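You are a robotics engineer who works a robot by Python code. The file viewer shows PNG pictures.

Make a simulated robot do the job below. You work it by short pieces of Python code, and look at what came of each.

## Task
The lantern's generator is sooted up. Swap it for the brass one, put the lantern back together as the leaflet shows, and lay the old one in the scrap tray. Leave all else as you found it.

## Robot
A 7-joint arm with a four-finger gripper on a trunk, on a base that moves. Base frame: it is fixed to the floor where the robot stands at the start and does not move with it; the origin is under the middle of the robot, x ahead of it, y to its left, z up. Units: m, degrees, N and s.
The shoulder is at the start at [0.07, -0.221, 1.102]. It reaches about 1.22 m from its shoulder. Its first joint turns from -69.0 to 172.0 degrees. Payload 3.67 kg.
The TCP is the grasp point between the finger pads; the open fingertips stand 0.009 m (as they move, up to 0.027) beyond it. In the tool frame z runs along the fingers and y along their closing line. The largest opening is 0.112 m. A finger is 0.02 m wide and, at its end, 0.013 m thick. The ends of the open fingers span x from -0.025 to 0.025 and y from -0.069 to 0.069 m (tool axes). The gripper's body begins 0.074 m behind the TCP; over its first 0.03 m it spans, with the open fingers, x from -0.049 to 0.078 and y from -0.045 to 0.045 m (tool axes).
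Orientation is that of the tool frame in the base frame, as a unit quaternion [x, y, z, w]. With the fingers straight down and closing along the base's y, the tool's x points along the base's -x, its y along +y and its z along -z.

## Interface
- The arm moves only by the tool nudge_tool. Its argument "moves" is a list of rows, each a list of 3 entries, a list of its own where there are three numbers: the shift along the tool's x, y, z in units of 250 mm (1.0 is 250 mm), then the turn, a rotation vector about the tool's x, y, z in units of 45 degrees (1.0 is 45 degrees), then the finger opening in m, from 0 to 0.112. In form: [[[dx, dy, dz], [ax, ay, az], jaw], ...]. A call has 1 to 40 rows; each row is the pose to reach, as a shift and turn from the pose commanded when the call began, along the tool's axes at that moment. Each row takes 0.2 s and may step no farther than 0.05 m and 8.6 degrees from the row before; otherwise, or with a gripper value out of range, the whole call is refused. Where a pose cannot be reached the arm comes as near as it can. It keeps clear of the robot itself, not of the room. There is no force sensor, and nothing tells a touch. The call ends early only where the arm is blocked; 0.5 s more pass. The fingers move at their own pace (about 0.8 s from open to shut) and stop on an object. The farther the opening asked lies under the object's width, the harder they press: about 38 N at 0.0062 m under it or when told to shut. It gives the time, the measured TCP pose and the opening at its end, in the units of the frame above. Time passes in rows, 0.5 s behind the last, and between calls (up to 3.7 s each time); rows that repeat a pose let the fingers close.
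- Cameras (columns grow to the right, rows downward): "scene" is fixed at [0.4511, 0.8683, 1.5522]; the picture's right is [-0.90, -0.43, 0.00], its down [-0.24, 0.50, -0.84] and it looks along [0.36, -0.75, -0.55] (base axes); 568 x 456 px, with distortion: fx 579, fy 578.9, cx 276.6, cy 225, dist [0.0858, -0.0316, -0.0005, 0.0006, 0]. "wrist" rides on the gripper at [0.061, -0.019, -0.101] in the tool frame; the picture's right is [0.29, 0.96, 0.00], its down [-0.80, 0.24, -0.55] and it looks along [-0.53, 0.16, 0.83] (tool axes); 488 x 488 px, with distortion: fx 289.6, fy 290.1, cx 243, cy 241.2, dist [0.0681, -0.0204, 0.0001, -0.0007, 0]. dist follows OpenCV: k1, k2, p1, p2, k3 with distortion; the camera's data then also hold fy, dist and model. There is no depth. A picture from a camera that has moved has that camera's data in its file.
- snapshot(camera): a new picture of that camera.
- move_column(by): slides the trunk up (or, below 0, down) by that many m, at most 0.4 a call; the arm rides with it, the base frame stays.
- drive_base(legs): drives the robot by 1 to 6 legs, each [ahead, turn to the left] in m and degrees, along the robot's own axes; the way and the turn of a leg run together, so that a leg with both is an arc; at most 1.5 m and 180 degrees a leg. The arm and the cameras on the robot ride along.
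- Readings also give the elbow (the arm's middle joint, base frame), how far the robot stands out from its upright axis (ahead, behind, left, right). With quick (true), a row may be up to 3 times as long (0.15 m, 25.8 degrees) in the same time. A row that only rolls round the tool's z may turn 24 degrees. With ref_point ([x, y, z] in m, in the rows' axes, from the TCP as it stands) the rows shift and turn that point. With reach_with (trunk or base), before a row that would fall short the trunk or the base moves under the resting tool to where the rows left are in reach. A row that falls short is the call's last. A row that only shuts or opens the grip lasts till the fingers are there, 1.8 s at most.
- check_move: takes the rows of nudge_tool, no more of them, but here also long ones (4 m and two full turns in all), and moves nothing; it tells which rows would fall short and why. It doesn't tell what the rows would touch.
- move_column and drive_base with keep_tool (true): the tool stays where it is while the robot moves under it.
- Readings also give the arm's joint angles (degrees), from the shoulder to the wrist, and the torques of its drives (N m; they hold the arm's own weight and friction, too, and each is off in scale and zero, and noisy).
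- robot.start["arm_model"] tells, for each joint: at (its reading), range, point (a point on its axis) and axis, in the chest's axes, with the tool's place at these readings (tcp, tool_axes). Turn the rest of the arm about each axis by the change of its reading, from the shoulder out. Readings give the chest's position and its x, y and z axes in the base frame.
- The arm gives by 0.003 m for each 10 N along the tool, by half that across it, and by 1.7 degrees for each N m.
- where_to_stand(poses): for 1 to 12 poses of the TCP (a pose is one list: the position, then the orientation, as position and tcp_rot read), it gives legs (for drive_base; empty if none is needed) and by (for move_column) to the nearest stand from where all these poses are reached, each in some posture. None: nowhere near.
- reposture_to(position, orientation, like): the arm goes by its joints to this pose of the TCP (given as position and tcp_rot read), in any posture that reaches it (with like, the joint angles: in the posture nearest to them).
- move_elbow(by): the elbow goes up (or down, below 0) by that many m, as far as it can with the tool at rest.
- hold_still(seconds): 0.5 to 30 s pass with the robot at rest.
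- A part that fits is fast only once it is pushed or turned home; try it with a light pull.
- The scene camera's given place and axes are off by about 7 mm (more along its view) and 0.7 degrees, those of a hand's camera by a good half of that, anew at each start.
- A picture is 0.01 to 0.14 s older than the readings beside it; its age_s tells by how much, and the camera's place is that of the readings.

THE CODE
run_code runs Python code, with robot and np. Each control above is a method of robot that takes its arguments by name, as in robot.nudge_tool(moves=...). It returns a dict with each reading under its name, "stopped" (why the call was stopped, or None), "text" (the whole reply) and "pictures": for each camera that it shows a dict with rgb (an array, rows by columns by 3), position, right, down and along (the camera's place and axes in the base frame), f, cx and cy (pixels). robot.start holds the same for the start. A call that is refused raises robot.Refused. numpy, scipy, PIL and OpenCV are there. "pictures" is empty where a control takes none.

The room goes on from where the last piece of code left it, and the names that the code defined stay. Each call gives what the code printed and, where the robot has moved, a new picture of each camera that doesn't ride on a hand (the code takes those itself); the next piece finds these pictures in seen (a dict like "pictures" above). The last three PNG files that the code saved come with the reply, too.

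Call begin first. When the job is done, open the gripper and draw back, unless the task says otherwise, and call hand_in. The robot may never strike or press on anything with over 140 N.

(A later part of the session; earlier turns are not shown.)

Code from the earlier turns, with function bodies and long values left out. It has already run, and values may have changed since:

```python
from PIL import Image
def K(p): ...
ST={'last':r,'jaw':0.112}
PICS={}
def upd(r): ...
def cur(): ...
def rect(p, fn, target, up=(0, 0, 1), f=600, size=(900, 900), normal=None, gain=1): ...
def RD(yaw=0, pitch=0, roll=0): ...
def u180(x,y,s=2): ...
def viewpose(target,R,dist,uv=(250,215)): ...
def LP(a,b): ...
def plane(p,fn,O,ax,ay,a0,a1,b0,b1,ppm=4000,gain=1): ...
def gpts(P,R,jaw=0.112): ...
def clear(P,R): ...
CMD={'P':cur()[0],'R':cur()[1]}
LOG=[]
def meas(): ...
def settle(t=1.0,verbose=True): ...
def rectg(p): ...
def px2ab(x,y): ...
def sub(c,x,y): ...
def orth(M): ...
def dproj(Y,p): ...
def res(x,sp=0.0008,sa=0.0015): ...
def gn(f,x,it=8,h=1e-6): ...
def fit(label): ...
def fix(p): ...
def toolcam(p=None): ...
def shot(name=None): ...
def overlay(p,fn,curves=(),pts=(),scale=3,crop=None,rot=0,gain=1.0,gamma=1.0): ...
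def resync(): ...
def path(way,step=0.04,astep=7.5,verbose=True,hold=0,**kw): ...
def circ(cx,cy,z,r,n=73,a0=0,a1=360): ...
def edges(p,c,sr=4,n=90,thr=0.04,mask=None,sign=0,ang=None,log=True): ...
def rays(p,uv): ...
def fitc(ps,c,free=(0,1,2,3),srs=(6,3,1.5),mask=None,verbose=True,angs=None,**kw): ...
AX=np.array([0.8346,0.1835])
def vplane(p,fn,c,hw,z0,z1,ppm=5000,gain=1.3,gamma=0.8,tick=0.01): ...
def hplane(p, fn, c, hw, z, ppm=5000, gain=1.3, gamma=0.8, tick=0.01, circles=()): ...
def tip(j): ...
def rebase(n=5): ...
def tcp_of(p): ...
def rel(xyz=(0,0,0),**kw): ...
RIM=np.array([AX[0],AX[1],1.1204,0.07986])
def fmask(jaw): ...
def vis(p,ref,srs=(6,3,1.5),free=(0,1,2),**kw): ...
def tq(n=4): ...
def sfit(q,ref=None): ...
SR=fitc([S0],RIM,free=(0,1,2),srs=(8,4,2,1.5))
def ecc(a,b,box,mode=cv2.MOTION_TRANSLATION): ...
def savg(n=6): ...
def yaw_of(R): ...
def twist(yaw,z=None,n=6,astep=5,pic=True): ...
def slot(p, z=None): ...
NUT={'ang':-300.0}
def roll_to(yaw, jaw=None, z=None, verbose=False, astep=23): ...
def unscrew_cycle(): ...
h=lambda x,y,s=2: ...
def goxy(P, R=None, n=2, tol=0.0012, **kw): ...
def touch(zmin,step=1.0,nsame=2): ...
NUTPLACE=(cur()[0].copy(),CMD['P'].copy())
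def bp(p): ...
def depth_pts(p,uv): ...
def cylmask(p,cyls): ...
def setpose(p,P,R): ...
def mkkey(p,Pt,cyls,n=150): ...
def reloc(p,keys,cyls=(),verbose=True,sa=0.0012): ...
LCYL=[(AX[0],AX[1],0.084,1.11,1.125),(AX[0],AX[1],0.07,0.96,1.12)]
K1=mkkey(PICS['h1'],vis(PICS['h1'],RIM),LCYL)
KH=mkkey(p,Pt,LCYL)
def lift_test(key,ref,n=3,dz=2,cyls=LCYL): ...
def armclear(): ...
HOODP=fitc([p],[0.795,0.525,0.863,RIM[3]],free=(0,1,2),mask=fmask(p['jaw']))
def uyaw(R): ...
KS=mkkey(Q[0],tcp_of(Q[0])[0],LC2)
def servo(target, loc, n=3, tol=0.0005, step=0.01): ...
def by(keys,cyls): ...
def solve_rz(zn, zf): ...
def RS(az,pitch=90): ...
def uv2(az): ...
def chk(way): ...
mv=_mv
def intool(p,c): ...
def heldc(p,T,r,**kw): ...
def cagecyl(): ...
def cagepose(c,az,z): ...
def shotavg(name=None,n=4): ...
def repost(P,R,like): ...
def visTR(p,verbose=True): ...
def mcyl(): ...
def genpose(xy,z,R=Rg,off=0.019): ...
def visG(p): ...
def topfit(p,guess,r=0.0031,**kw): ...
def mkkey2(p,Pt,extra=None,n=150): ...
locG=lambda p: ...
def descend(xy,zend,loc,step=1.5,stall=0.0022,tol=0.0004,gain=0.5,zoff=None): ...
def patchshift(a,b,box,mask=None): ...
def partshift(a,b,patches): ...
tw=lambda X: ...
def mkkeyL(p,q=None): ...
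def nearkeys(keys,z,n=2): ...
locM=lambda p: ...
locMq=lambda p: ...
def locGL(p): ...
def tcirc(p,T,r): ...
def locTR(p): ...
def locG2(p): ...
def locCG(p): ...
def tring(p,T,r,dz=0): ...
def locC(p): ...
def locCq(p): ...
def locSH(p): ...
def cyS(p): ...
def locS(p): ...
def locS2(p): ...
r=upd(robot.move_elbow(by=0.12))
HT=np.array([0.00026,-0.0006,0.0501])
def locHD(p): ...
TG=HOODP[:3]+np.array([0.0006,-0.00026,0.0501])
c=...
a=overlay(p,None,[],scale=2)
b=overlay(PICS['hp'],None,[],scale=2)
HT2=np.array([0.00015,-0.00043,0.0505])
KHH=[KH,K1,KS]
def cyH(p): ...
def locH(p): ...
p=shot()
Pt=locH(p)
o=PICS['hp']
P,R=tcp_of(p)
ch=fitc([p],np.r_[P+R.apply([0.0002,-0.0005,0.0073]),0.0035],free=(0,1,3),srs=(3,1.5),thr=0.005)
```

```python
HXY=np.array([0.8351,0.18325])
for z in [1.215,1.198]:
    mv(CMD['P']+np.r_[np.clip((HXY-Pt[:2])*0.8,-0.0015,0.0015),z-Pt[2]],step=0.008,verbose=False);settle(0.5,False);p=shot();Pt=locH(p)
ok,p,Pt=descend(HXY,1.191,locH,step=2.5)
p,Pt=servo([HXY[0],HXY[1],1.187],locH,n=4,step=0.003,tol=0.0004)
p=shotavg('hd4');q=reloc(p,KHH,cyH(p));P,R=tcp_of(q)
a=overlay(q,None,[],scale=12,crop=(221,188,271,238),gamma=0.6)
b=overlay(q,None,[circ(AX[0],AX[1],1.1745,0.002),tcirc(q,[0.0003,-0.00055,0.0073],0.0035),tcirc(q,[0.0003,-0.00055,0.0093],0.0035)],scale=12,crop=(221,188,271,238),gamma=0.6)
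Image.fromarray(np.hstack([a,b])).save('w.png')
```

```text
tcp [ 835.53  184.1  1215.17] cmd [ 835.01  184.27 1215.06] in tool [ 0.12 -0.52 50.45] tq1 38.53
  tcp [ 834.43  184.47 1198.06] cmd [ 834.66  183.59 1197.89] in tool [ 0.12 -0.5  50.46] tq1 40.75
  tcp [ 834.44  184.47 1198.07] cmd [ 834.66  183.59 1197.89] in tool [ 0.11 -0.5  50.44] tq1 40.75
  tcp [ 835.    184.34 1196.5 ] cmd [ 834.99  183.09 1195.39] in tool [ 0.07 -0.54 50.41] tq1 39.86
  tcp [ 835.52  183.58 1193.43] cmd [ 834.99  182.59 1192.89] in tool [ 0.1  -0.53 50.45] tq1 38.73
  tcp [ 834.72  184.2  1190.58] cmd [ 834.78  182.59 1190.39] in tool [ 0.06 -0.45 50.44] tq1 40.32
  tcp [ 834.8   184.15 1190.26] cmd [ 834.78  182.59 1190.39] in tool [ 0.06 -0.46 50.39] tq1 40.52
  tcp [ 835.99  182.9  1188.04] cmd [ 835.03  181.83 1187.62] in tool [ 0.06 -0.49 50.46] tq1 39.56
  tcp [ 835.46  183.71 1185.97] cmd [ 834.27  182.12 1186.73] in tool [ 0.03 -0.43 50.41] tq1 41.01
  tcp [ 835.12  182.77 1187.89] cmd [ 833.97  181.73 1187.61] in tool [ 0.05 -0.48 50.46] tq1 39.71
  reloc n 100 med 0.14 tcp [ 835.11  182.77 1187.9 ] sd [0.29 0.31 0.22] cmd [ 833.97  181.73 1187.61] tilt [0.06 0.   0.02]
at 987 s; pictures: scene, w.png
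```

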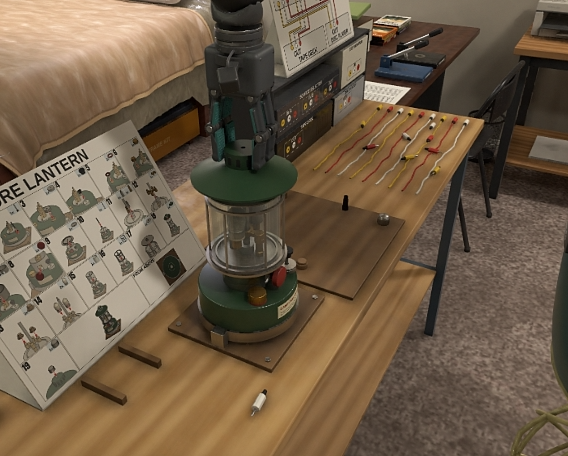

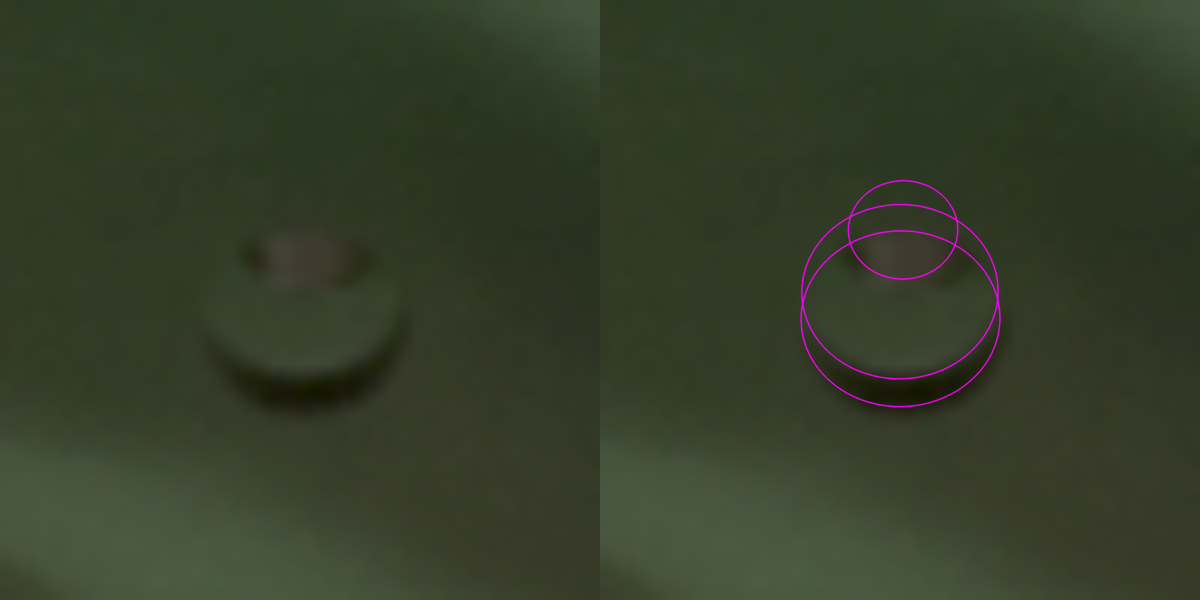

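```python
HXY=np.array([0.8351,0.1832])
ok,p,Pt=descend(HXY,1.1725,locH,step=1.0,stall=0.002,gain=0.4)
print(ok,Pt)
q=reloc(p,KHH,cyH(p))
a=overlay(q,None,[],scale=12,crop=(221,188,271,238),gamma=0.6)
b=overlay(q,None,[circ(AX[0],AX[1],1.1745,0.002),tcirc(q,[0.0003,-0.00055,0.0073],0.0035)],scale=12,crop=(221,188,271,238),gamma=0.6)
Image.fromarray(np.hstack([a,b])).save('w.png')
```

```text
tcp [ 835.1   182.78 1187.9 ] cmd [ 833.97  181.73 1187.61] in tool [ 0.06 -0.47 50.47] tq1 39.71
  tcp [ 833.99  182.47 1186.89] cmd [ 833.97  181.9  1186.61] in tool [ 0.11 -0.47 50.5 ] tq1 38.99
  tcp [ 834.58  183.47 1186.02] cmd [ 834.42  182.19 1185.61] in tool [ 0.05 -0.48 50.43] tq1 40.2
  tcp [ 834.61  183.31 1184.59] cmd [ 834.62  182.19 1184.61] in tool [ 0.07 -0.42 50.47] tq1 39.18
  tcp [ 834.66  182.54 1182.96] cmd [ 834.82  182.19 1183.61] in tool [ 0.12 -0.42 50.5 ] tq1 40.88
  tcp [ 834.65  183.33 1182.73] cmd [ 835.    182.46 1182.61] in tool [ 0.08 -0.51 50.49] tq1 40.81
  tcp [ 834.69  182.15 1182.1 ] cmd [ 835.17  182.46 1181.61] in tool [ 0.12 -0.44 50.56] tq1 40.16
  tcp [ 835.65  183.59 1180.94] cmd [ 835.34  182.88 1180.61] in tool [ 0.08 -0.5  50.48] tq1 39.95
  tcp [ 835.09  183.05 1180.45] cmd [ 835.11  182.88 1179.61] in tool [ 0.08 -0.48 50.48] tq1 40.78
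  tcp [ 835.03  183.67 1178.54] cmd [ 835.11  182.88 1178.61] in tool [ 0.04 -0.47 50.44] tq1 40.8
  tcp [ 835.39  183.71 1178.19] cmd [ 835.11  182.69 1177.61] in tool [ 0.06 -0.49 50.47] tq1 40.69
  tcp [ 834.91  184.35 1176.8 ] cmd [ 835.11  182.48 1176.61] in tool [ 0.03 -0.44 50.4 ] tq1 39.9
  tcp [ 835.71  183.26 1176.44] cmd [ 835.11  182.02 1175.61] in tool [ 0.11 -0.5  50.48] tq1 40.44
  tcp [ 834.88  182.41 1175.  ] cmd [ 834.87  182.02 1174.61] in tool [ 0.08 -0.49 50.47] tq1 41.15
  tcp [ 834.78  182.88 1174.16] cmd [ 834.87  182.34 1173.61] in tool [ 0.09 -0.49 50.48] tq1 40.31
  tcp [ 835.14  182.86 1173.68] cmd [ 834.87  182.34 1172.61] in tool [ 0.07 -0.49 50.45] tq1 40.06
  tcp [ 835.69  182.74 1172.29] cmd [ 834.87  182.34 1171.61] in tool [ 0.08 -0.51 50.47] tq1 40.05
True [0.8357 0.1827 1.1723]
  reloc n 96 med 0.29 tcp [ 835.69  182.74 1172.29] sd [0.29 0.31 0.23] cmd [ 834.87  182.34 1171.61] tilt [0.07 0.02 0.05]
at 996 s; pictures: scene, w.png
```

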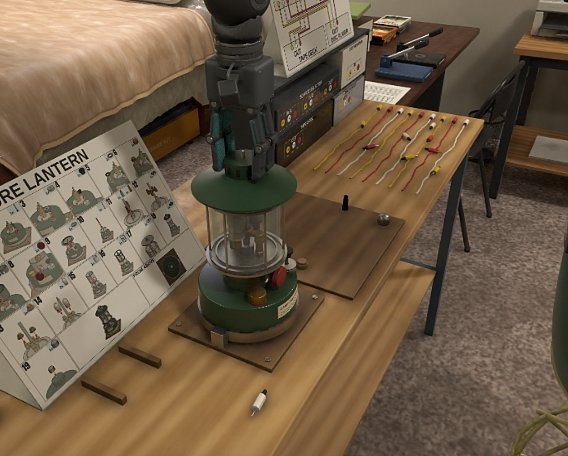

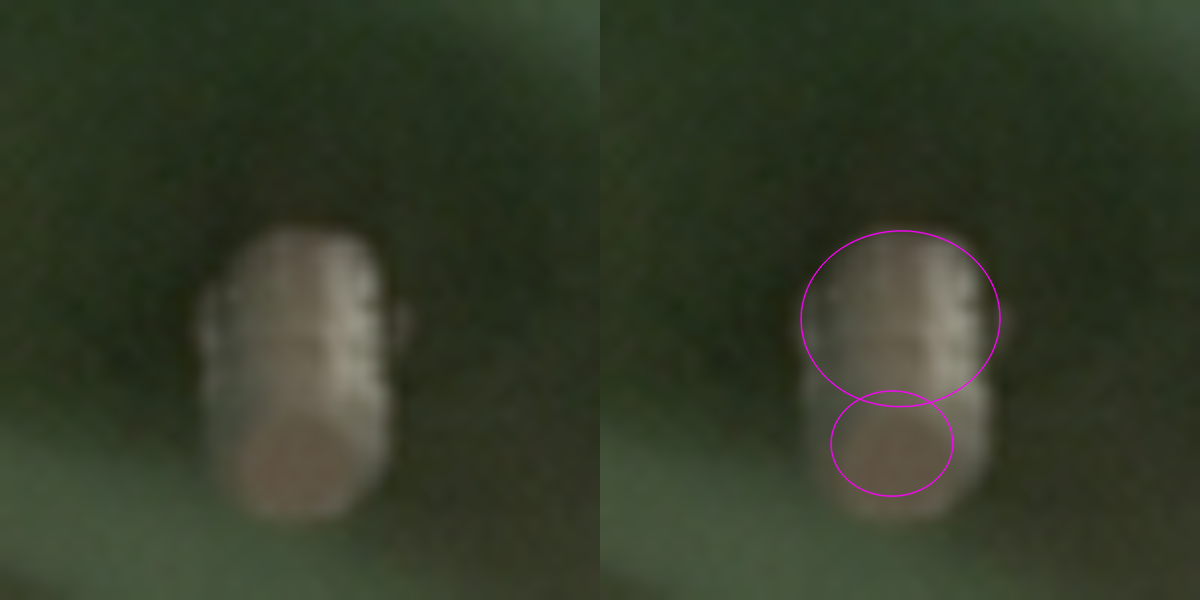

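```python
for i in range(4):
    rel((-0.15,0.1,-0.8),verbose=False);p=shot();Pt=locH(p)
    if Pt[2]<1.1711: break
mv(jaw=0.085,hold=3);settle(0.5,False)
mv([CMD['P'][0],CMD['P'][1],1.235],step=0.012,verbose=False);mv(jaw=0.112,hold=2);settle(0.5,False)
p=shotavg('hd5');q=reloc(p,KHH,LCYL);c=fitc([q],RIM,free=(0,1,2),srs=(3,1.5),mask=fmask(p['jaw']))
for k in ['h1','h2']:
    o=PICS[k];print(k,o['cmd'][0],o['jaw']);o=reloc(o,KHH,LCYL);fitc([o],RIM,free=(0,1,2),srs=(3,1.5),mask=fmask(o['jaw']))
s=savg(4);print(sfit(s,SR))
overlay(q,'w.png',[circ(*RIM)],scale=2,gamma=0.8);
print(NUT,NUTPLACE if not isinstance(NUTPLACE,dict) else {k:(v if k!='pic' else 0) for k,v in NUTPLACE.items()})
```

```text
tcp [ 835.69  183.11 1171.21] cmd [ 834.72  182.44 1170.81] in tool [ 0.06 -0.51 50.45] tq1 39.71
  tcp [ 835.67  183.25 1171.05] cmd [ 834.57  182.54 1170.01] in tool [ 0.08 -0.51 50.47] tq1 40.41
cmd [0.8346 0.1825 1.17  ] err mm [1.3 0.9 0.9] deg [ 0.  0. -0.] open 0.0848 J6,7 [69.1, -17.5] tq [39.86, -1.26, 16.56, -8.39, 0.43, 0.22, -0.26]
cmd [0.8346 0.1825 1.235 ] err mm [-0.8  0.8  0. ] deg [ 0.  0. -0.] open 0.1119 J6,7 [74.1, -19.7] tq [37.89, -2.06, 16.73, -9.19, 0.32, 0.51, -0.38]
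  reloc n 188 med 0.07 tcp [ 834.92  182.99 1235.02] sd [0.17 0.1  0.08] cmd [ 834.57  182.54 1235.  ] tilt [ 0.11 -0.02  0.09]
circle [ 835.14  183.22 1120.44   79.86] n [76] med px 0.13
h1 [0.8346 0.1835 1.24  ] 0.1119
  reloc n 193 med 0.07 tcp [ 832.47  182.88 1237.84] sd [0.16 0.09 0.08] cmd [ 834.6  183.5 1240. ] tilt [-0.14 -0.13  0.31]
circle [ 834.54  183.47 1120.53   79.86] n [78] med px 0.08
h2 [0.8346 0.1835 1.22  ] 0.1119
  reloc n 37 med 0.10 tcp [ 834.12  184.77 1219.39] sd [0.36 0.34 0.29] cmd [ 834.6  183.5 1220. ] tilt [ 0.1  -0.2   0.09]
circle [ 833.93  183.69 1120.62   79.86] n [72] med px 0.11
1126.2369003876324
{'ang': -1465.0, 'yaw': -20} (array([ 0.7064, -0.1952,  0.8968]), array([ 0.7046, -0.1941,  0.8967]))
at 1002 s; pictures: scene, w.png
```

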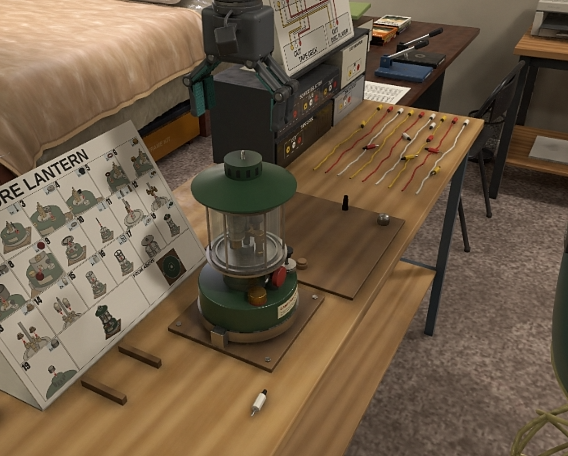

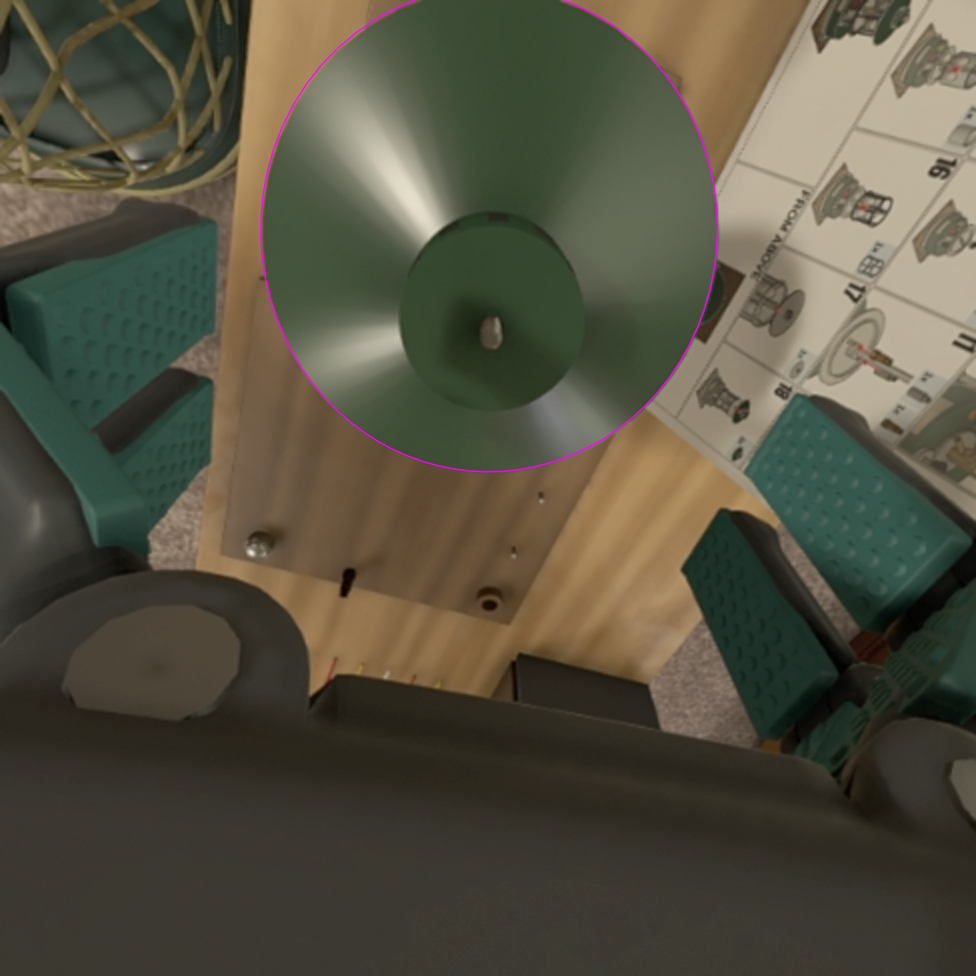

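```python
for i,(Pc,Rc_,Pm,Rm,r) in enumerate(LOG[:151]):
    if i>60 and (np.linalg.norm(Pc-LOG[i-1][0])>0.003): print(i,(Pc*1000).round(1),round(yaw_of(Rc_)),r['opening'],r['joint angles'],r['elbow'])
for k in ['t0','t1','t2','n0','n1','stud1','nutdown']: print(k,PICS[k]['cmd'][0],round(yaw_of(PICS[k]['cmd'][1])),PICS[k]['jaw'])
mv([0.80,0.05,1.26],jaw=0.045,step=0.04,verbose=False)
mv([0.72,-0.15,1.15],step=0.04,verbose=False)
mv([0.7055,-0.1945,0.98],step=0.035,verbose=False)
mv([0.7055,-0.1945,0.935],step=0.015);settle(0.5);print(ST['last']['joint angles']);armclear()
p=shotavg('nu1')
ims=[overlay(o,None,[],scale=4,crop=(170,110,320,290),gamma=0.7) for o in [p,PICS['nutdown'],PICS['n1']]]
Image.fromarray(np.hstack(ims)).save('w.png')
```

```text
113 [ 834.6  184.  1202.1] -20 0.0215 [104.6, 32.2, 87.9, 111.8, 103.4, 90.8, -78.8] [0.7252, -0.2846, 1.4073]
114 [ 834.6  184.  1214.1] -20 0.0215 [105.3, 32.2, 88.3, 111.5, 104.2, 91.3, -79.0] [0.7221, -0.2835, 1.4152]
115 [ 834.6  184.  1254.1] -20 0.0215 [107.3, 31.9, 90.4, 110.1, 107.0, 93.9, -79.4] [0.7178, -0.2827, 1.4325]
116 [ 800.   -0. 1270.] -20 0.0215 [109.2, 52.9, 91.6, 119.7, 108.6, 98.8, -90.4] [0.6065, -0.4333, 1.4095]
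117 [ 760. -100. 1020.] -20 0.0215 [93.3, 68.3, 79.5, 129.7, 86.0, 83.5, -97.3] [0.5119, -0.5115, 1.3023]
118 [ 800. -100. 1000.] -90 0.0215 [93.4, 64.8, 78.1, 124.1, 86.3, 82.0, -29.0] [0.5361, -0.4989, 1.2939]
119 [ 840. -130. 1000.] 0 0.0215 [98.1, 64.4, 74.4, 118.5, 88.7, 81.1, -125.1] [0.5414, -0.4985, 1.2984]
120 [ 705. -195.  905.] -90 0.0215 [93.6, 79.7, 65.9, 131.4, 76.3, 74.2, -35.3] [0.4123, -0.5522, 1.2644]
135 [ 704.6 -194.1  896.7] -90 0.0215 [93.3, 79.3, 65.3, 131.2, 75.7, 73.6, -34.5] [0.4143, -0.5488, 1.2639]
137 [ 704.6 -194.1  926.7] -90 0.0446 [96.0, 80.2, 66.4, 132.4, 78.5, 76.3, -35.0] [0.4064, -0.5509, 1.2708]
138 [ 720. -150. 1260.] -90 0.1119 [117.0, 72.6, 88.0, 127.8, 111.3, 103.7, -30.6] [0.4559, -0.5296, 1.3579]
139 [ 834.6  183.5 1240. ] -90 0.1119 [111.1, 31.8, 86.8, 110.0, 109.4, 91.6, -10.8] [0.7099, -0.2799, 1.4361]
140 [ 834.6  183.5 1220. ] 0 0.1119 [103.3, 31.9, 93.9, 110.5, 104.3, 96.1, -99.0] [0.7257, -0.2813, 1.381]
141 [ 834.6  183.5 1210. ] -90 0.0749 [108.7, 32.0, 86.5, 110.6, 107.2, 90.6, -10.1] [0.715, -0.2817, 1.4155]
142 [ 833.4  183.6 1170.5] -90 0.0749 [106.8, 32.1, 84.4, 112.0, 104.4, 88.0, -9.6] [0.7198, -0.2835, 1.3994]
148 [ 833.1  183.3 1185.5] -90 0.0523 [107.2, 32.2, 85.5, 111.7, 105.3, 89.2, -9.7] [0.7176, -0.2817, 1.405]
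149 [ 833.1  183.3 1197.5] -90 0.0523 [108.0, 32.1, 85.9, 111.3, 106.2, 89.8, -10.0] [0.7152, -0.2848, 1.4114]
150 [ 833.1  183.3 1252.5] -90 0.0523 [111.1, 31.7, 88.2, 109.0, 110.1, 93.1, -11.1] [0.7082, -0.2791, 1.4369]
t0 [0.835 0.182 1.225] 0 0.1121
t1 [0.835 0.182 1.225] -90 0.1121
t2 [0.835 0.182 1.225] 180 0.1121
n0 [0.772 0.187 1.05 ] -3 0.112
n1 [0.7651 0.1872 1.076 ] -4 0.0403
stud1 [0.8346 0.184  1.2541] -20 0.0215
nutdown [ 0.7046 -0.1941  0.9267] -90 0.0446
cmd [ 0.7055 -0.1945  0.935 ] err mm [-1.7  1.4 -0.8] deg [-0.08 -0.08  0.08] open 0.0448 J6,7 [69.0, -33.9] tq [20.41, -18.94, 16.33, 1.92, 0.32, 0.35, -0.28]
   settled err [-1.7  1.5 -0.6] [ 0.08 -0.08  0.16] open 0.0448
[125.6, 75.5, 34.4, 132.8, 81.8, 68.9, -33.9]
elbow [ 0.4245 -0.5434  1.3343] forearm axis to lantern 0.335
at 1008 s; pictures: scene, w.png
```

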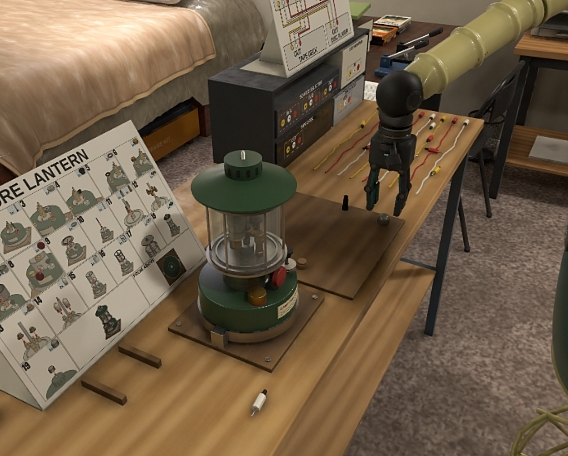

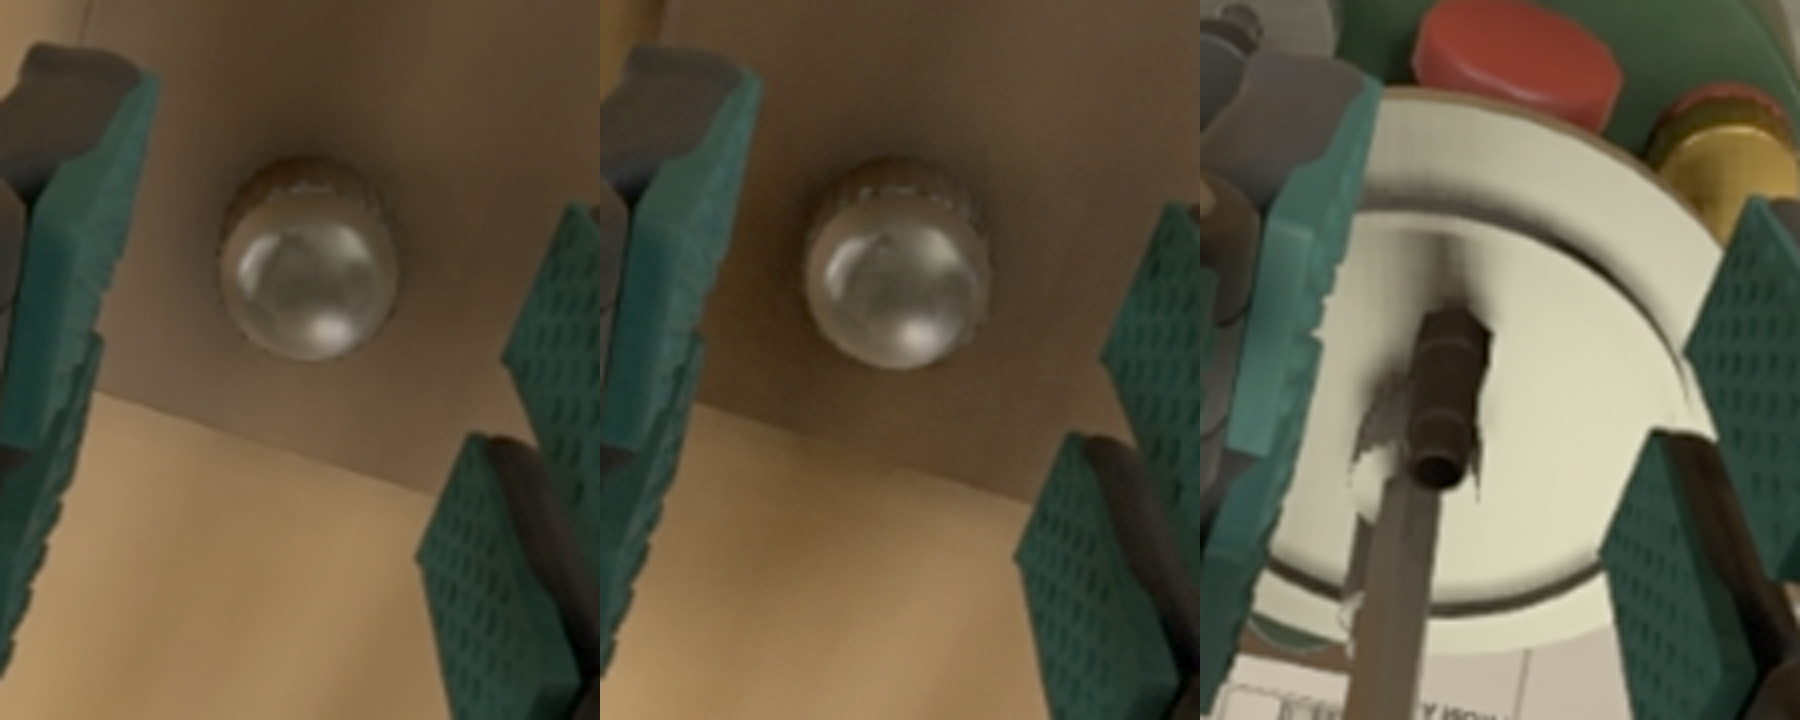

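```python
def nutfit(p,X,r=0.0122,free=(0,1),verbose=False):
    d=p['position'][:2]-X[:2];a0=np.degrees(np.arctan2(d[1],d[0]))
    return fitc([p],np.r_[X,r],free=free,srs=(4,2,1.2),mask=fmask(p['jaw']),thr=0.008,verbose=verbose)
NZ=0.868+0.009
c=nutfit(p,np.array([0.705,-0.194,NZ]),free=(0,1,3),verbose=True)
o=PICS['nutdown'];c2=nutfit(o,np.array([0.705,-0.194,NZ]),free=(0,1,3),verbose=True)
h=PICS['stud1'];P,R=tcp_of(h);c3=nutfit(h,P+R.apply([0,-0.0004,0.0287-0.009]),free=(0,1,3),verbose=True);print(intool(h,c3))
ims=[overlay(x,None,[circ(*cc),circ(cc[0],cc[1],cc[2]-0.009,0.0125)],scale=6,crop=(200,130,300,250),gamma=0.7) for x,cc in [(p,c),(o,c2),(h,c3)]]
Image.fromarray(np.hstack(ims)).save('w6.png')
```

```text
circle [ 705.3  -195.92  877.     12.65] n [82] med px 0.14
circle [ 706.15 -196.74  877.     12.7 ] n [77] med px 0.15
circle [ 834.13  183.89 1234.78   10.71] n [32] med px 0.24
[ 0.09  0.2  19.7 ]
at 1008 s; pictures: w6.png
```

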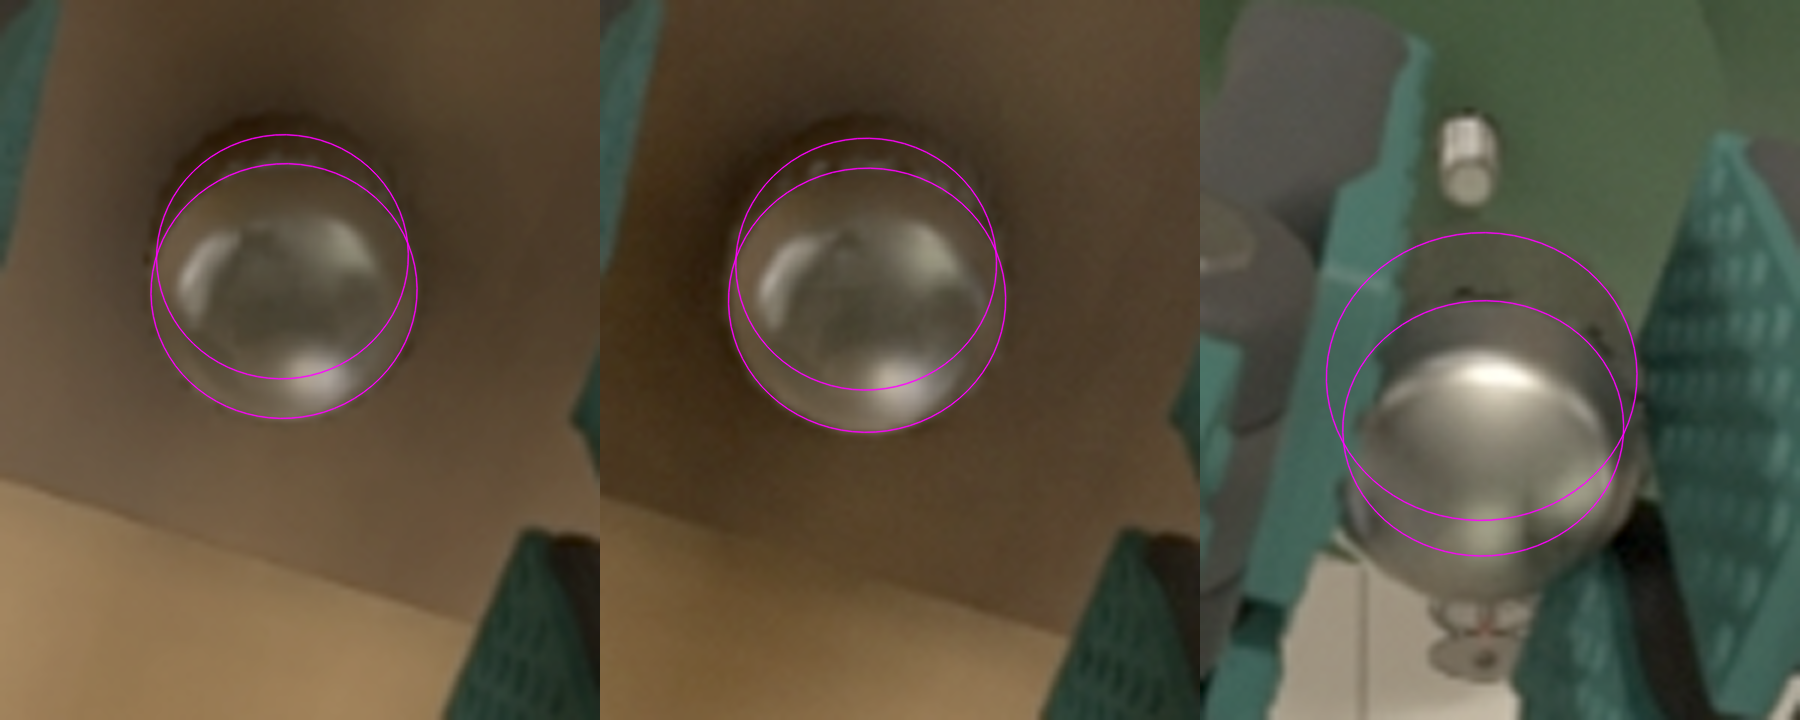

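```python
NP=np.array([0.7053,-0.1948,0.880,0.0126])
def locN(p):
    c=fitc([p],NP,free=(0,1),srs=(4,2,1.2),mask=fmask(p['jaw']),thr=0.008,verbose=False);Pt=tcp_of(p)[0]-(c[:3]-NP[:3])
    print('  rel',(Pt*1000).round(2),'cmd',(CMD['P']*1000).round(2),'in tool',intool(p,c));p['nc']=c;return Pt
P,R=tcp_of(h);c3=fitc([h],np.r_[P+R.apply([0,-0.0004,0.0287-0.012]),0.0126],free=(0,1),srs=(2,1.2),thr=0.008,angs=None,mask=fmask(h['jaw']));print(intool(h,c3))
TG=np.array([NP[0]+0.0004,NP[1],0.8970])
p,Pt=servo(TG+[0,0,0.02],locN,n=2,step=0.008)
p,Pt=servo(TG+[0,0,0.005],locN,n=3,step=0.005)
p,Pt=servo(TG,locN,n=3,step=0.003,tol=0.0006)
ims=[overlay(x,None,[circ(*cc),circ(cc[0],cc[1],cc[2]-0.012,0.0125)],scale=6,crop=(180,130,320,260),gamma=0.7) for x,cc in [(p,p['nc']),(h,c3)]]
Image.fromarray(np.hstack(ims)).save('w.png');print(cur()[0])
```

```text
circle [ 834.92  184.13 1237.78   12.6 ] n [29] med px 0.21
[-0.58  0.7  16.7 ]
  rel [ 703.76 -192.82  933.84] cmd [ 705.5 -194.5  935. ] in tool [-2.08  1.4  53.84]
  rel [ 705.9  -195.18  920.71] cmd [ 707.15 -196.18  920.69] in tool [ 0.42 -0.69 40.71]
  rel [ 705.88 -195.19  920.71] cmd [ 707.15 -196.18  920.69] in tool [ 0.43 -0.67 40.7 ]
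  rel [ 706.76 -194.79  903.71] cmd [ 706.99 -195.85  904.79] in tool [-0.04 -1.47 23.71]
  rel [ 706.47 -193.93  903.07] cmd [ 706.09 -195.86  903.33] in tool [-0.9  -1.22 23.07]
  rel [ 706.41 -193.97  903.07] cmd [ 706.09 -195.86  903.33] in tool [-0.85 -1.17 23.06]
  rel [ 705.39 -194.32  899.16] cmd [ 705.49 -196.56  898.17] in tool [-0.5  -0.11 19.16]
  rel [ 705.74 -195.97  895.57] cmd [ 705.75 -196.97  896.33] in tool [ 1.15 -0.47 15.57]
[ 0.7068 -0.1974  0.8951]
at 1016 s; pictures: scene, w.png
```

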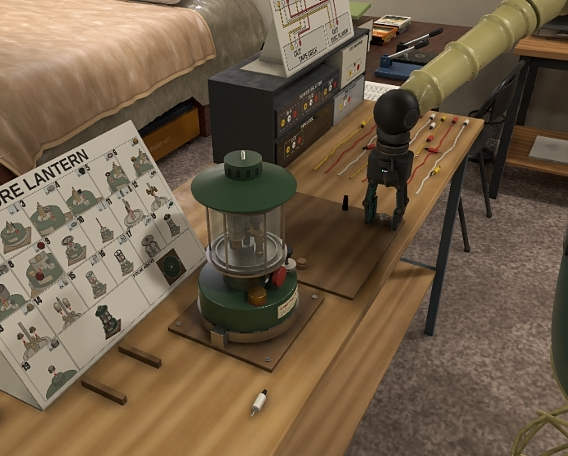

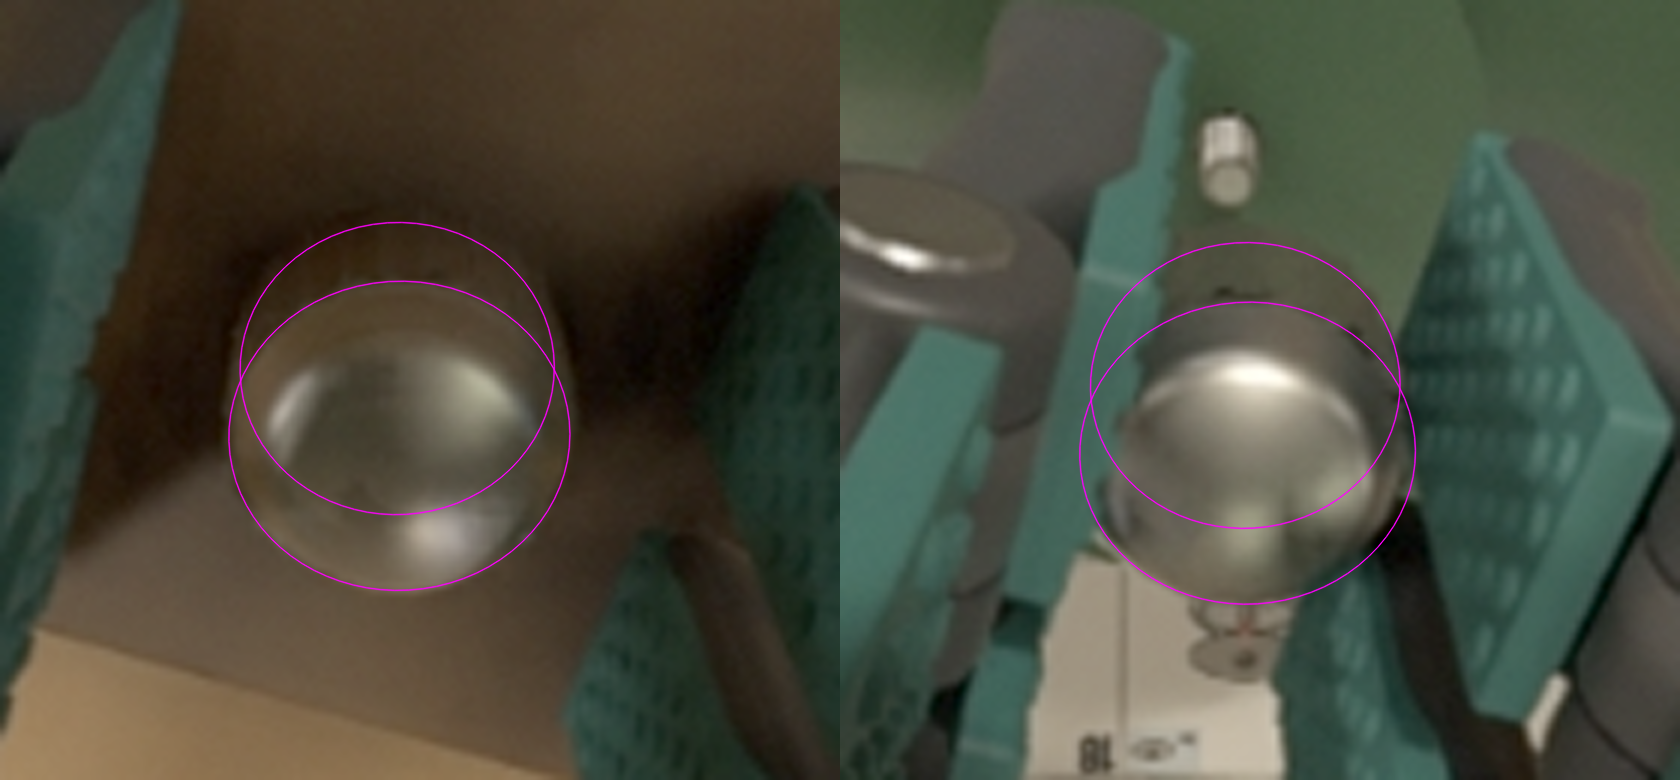

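```python
mv([0.7057,-0.1960,0.8971],verbose=False);settle(0.5);p=shot();locN(p)
mv(jaw=0.016,hold=3);settle(0.5)
rel((0,0,20),step=0.005);settle(0.5,False)
p=shotavg('nu2')
mv([0.72,-0.15,1.10],step=0.035,verbose=False);mv([0.79,0.03,1.26],step=0.04,verbose=False)
mv([AX[0],AX[1],1.254],RD(-20),step=0.03);settle(0.5)
p2=shotavg('nu3');print(ST['last']['joint angles'])
ims=[overlay(x,None,[tcirc(x,[0,-0.0004,0.0167],0.0126),tcirc(x,[0,-0.0004,0.0287],0.0125)],scale=6,crop=(195,130,305,260),gamma=0.7) for x in [p,p2,h]]
Image.fromarray(np.hstack(ims)).save('w.png')
```

```text
settled err [1.  0.9 0.7] [ 0.08 -0.08  0.16] open 0.0448
  rel [ 706.07 -194.38  897.89] cmd [ 705.7 -196.   897.1] in tool [-0.43 -0.8  17.89]
cmd [ 0.7057 -0.196   0.8971] err mm [0.6 0.5 0.8] deg [ 0.08 -0.08  0.16] open 0.0215 J6,7 [65.1, -33.2] tq [23.54, -16.96, 15.18, 1.92, 0.29, 0.4, -0.44]
   settled err [0.7 0.6 0.8] [ 0.08 -0.08  0.16] open 0.0215
cmd [ 0.7057 -0.196   0.9171] err mm [0.2 0.8 0.8] deg [ 0.08 -0.08  0.16] open 0.0215 J6,7 [67.3, -33.9] tq [22.03, -17.81, 15.74, 2.06, 0.28, 0.25, -0.4]
cmd [0.8346 0.1835 1.254 ] err mm [1.  1.7 0.4] deg [ 0.02  0.11 -0.04] open 0.0215 J6,7 [81.7, -86.4] tq [40.25, -1.16, 17.33, -8.5, 0.13, 0.39, -0.41]
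   settled err [1.  1.2 0.6] [ 0.04  0.23 -0.04] open 0.0215
[125.1, 29.4, 71.9, 108.6, 119.1, 81.6, -86.4]
at 1027 s; pictures: scene, w.png
```

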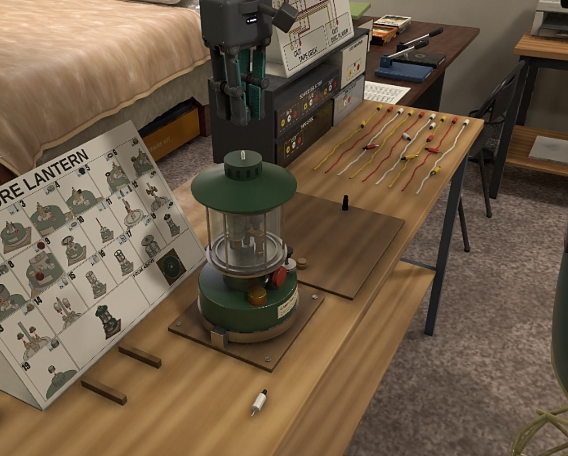

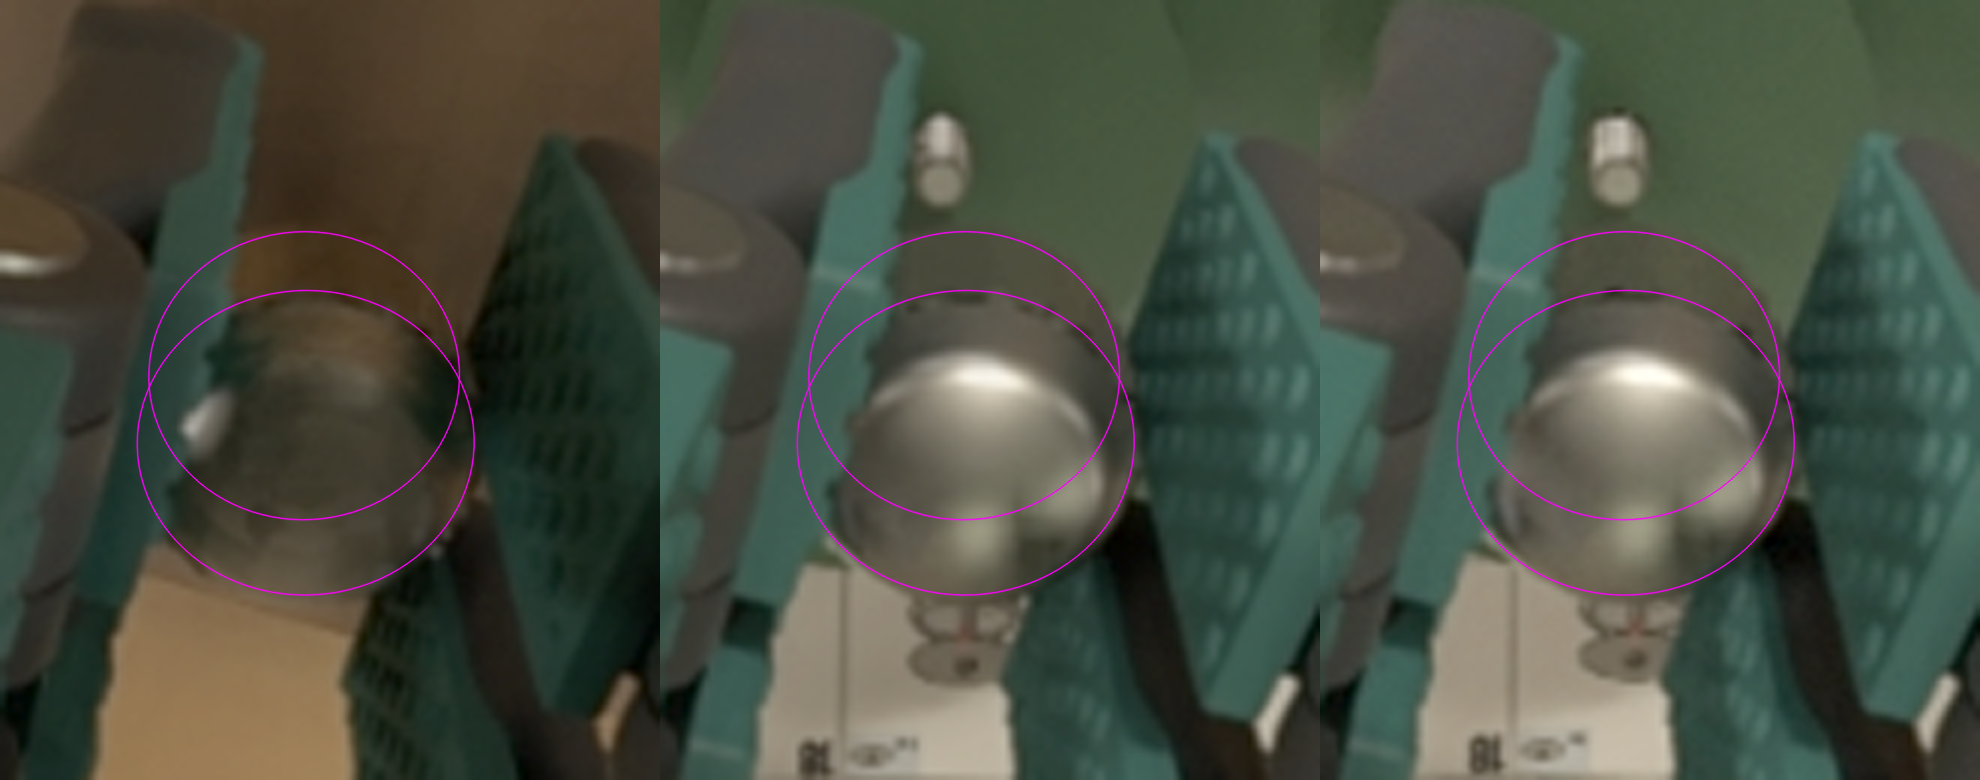

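```python
print([(j['range']) for j in robot.start['arm_model']['joints']] if isinstance(robot.start['arm_model'],dict) and 'joints' in robot.start['arm_model'] else robot.start['arm_model'])
RIM2=np.array([0.83514,0.18322,1.12044,RIM[3]])
NT=np.array([0,-0.0004,0.0287])
def locR(p):
    c=fitc([p],RIM2,free=(0,1,2),srs=(4,2,1.2),mask=fmask(p['jaw']),verbose=False);P,R=tcp_of(p);Pt=P-(c[:3]-RIM2[:3]);N=Pt+R.apply(NT)
    print('  nut xy',(N[:2]*1000).round(2),'tcp z %.2f'%(Pt[2]*1000),'cmd',(CMD['P']*1000).round(2),'tq',ST['last']['joint torques'][0],ST['last']['joint torques'][6]);return np.r_[N[:2],Pt[2]]
NUT['yaw']=-20;roll_to(45);print(ST['last']['joint angles'])
mv([CMD['P'][0],CMD['P'][1],1.22],step=0.012,verbose=False)
p,Pt=servo([AX[0],AX[1],1.212],locR,n=3,step=0.005)
p,Pt=servo([AX[0],AX[1],1.2065],locR,n=4,step=0.003,tol=0.0004)
overlay(p,'w.png',[],scale=2);
```

```text
{'at': [120.94, -1.03, 94.94, 99.77, 121.14, 88.64, -78.16], 'range': [[-66.0, 170.0], [-23.0, 147.0], [-147.0, 147.0], [2.0, 144.0], [-164.0, 164.0], [-115.0, 115.0], [-172.0, 172.0]], 'point': [[0.0698, -0.1361, 0.0001], [0.0698, -0.2214, 0.0001], [0.2036, -0.2186, 0.0803], [0.5135, -0.1757, 0.2698], [0.5127, -0.0185, 0.2851], [0.446, 0.3009, 0.2774], [0.4461, 0.3009, 0.2224]], 'axis': [[0.0, -1.0, 0.0001], [0.5142, -0.0001, -0.8576], [0.8575, 0.0179, 0.5142], [-0.511, -0.086, 0.8553], [-0.2042, 0.9786, -0.0236], [-0.9789, -0.2043, -0.0008], [0.0008, 0.0003, -1.0]], 'slides': [False, False, False, False, False, False, False], 'tcp': [0.4462, 0.301, 0.0559], 'tool_axes': [[-1.0, 0.0009, -0.0008], [0.0009, 1.0, 0.0003], [0.0008, 0.0003, -1.0]]}
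[117.8, 31.0, 80.8, 108.6, 114.4, 87.9, -148.4]
  nut xy [834.29 184.19] tcp z 1220.45 cmd [ 834.6  183.5 1220. ] tq 41.29 -0.13
  nut xy [834.76 183.81] tcp z 1213.58 cmd [ 834.86  182.92 1212.82] tq 42.27 -0.13
  nut xy [835.07 183.55] tcp z 1212.21 cmd [ 834.72  182.65 1211.47] tq 41.77 -0.48
  nut xy [835.06 183.57] tcp z 1212.23 cmd [ 834.72  182.65 1211.47] tq 41.21 -0.36
  nut xy [834.66 183.28] tcp z 1207.21 cmd [ 834.33  182.6  1206.6 ] tq 41.17 -0.25
  nut xy [834.74 183.29] tcp z 1207.21 cmd [ 834.28  182.78 1206.  ] tq 41.82 -0.3
  nut xy [834.51 183.8 ] tcp z 1205.74 cmd [ 834.16  182.96 1205.4 ] tq 42.56 -0.24
at 1036 s; pictures: scene, w.png
```

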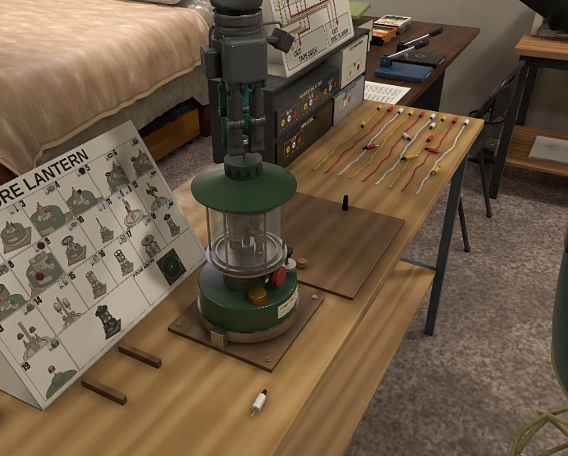

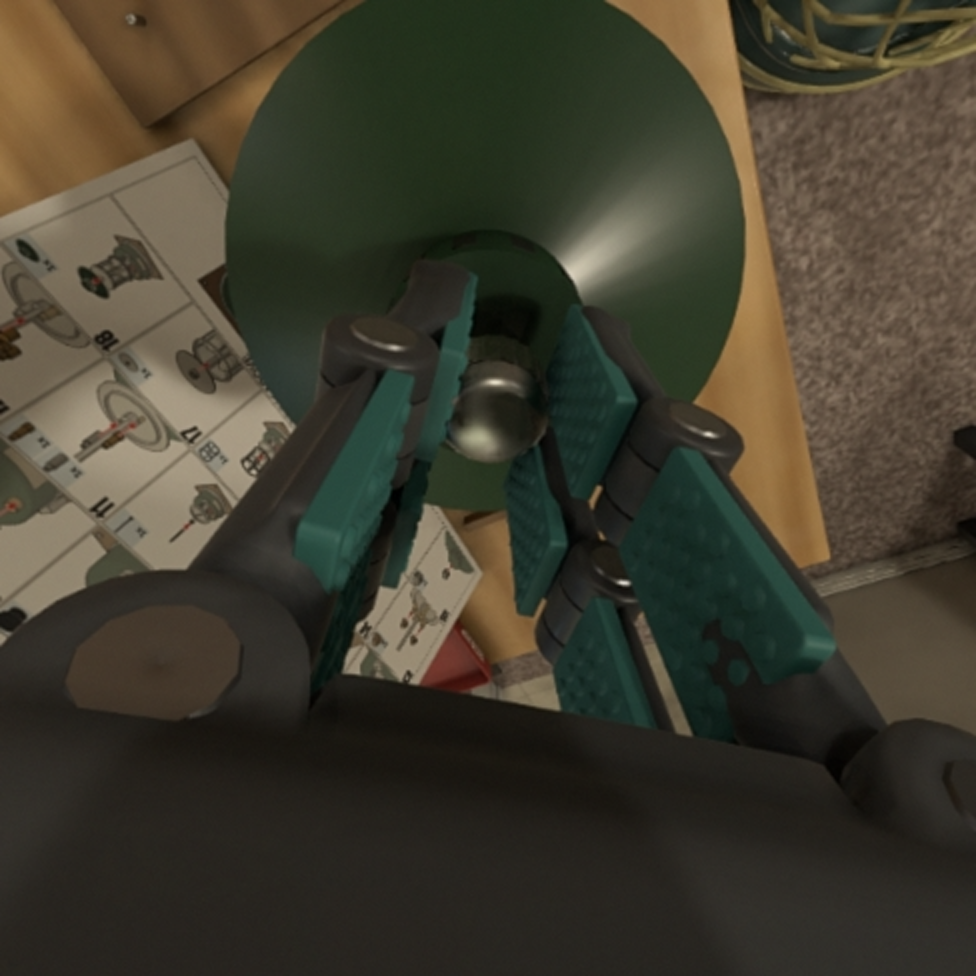

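```python
ok,p,Pt=descend(AX,1.1945,locR,step=1.0,stall=0.002,gain=0.4,zoff=0.0005)
print(ok,Pt)
overlay(p,'w.png',[tcirc(p,[0,-0.0004,0.0167],0.0126),tcirc(p,[0,-0.0004,0.0287],0.0125)],scale=6,crop=(180,110,320,260),gamma=0.6);
```

```text
nut xy [834.5 183.8] tcp z 1205.72 cmd [ 834.16  182.96 1205.4 ] tq 42.56 -0.24
  nut xy [834.76 183.48] tcp z 1204.34 cmd [ 834.16  182.96 1204.4 ] tq 41.55 -0.35
  nut xy [834.55 184.  ] tcp z 1204.56 cmd [ 834.16  182.96 1203.4 ] tq 42.32 -0.46
  nut xy [834.35 184.18] tcp z 1202.50 cmd [ 834.16  182.76 1202.4 ] tq 41.01 -0.17
  nut xy [834.32 183.79] tcp z 1202.18 cmd [ 834.16  182.49 1201.4 ] tq 41.1 -0.51
  nut xy [834.5  183.37] tcp z 1200.88 cmd [ 834.16  182.49 1200.4 ] tq 40.62 -0.3
  nut xy [834.43 183.63] tcp z 1200.07 cmd [ 834.16  182.49 1199.4 ] tq 40.97 -0.37
  nut xy [834.85 182.99] tcp z 1198.48 cmd [ 834.16  182.49 1198.4 ] tq 41.28 -0.33
  nut xy [834.78 183.38] tcp z 1198.02 cmd [ 834.16  182.69 1197.4 ] tq 40.4 -0.34
  nut xy [834.63 183.89] tcp z 1196.48 cmd [ 834.16  182.69 1196.4 ] tq 42.44 -0.21
  nut xy [834.89 183.77] tcp z 1196.10 cmd [ 834.16  182.69 1195.4 ] tq 39.53 -0.5
  nut xy [834.9 183.7] tcp z 1196.10 cmd [ 834.16  182.69 1194.4 ] tq 39.19 -0.42
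  nut xy [834.86 183.77] tcp z 1196.11 cmd [ 834.16  182.69 1193.4 ] tq 38.17 -0.34
stalled at [0.8349 0.1838 1.1961]
False [0.8349 0.1838 1.1961]
at 1041 s; pictures: scene, w.png
```

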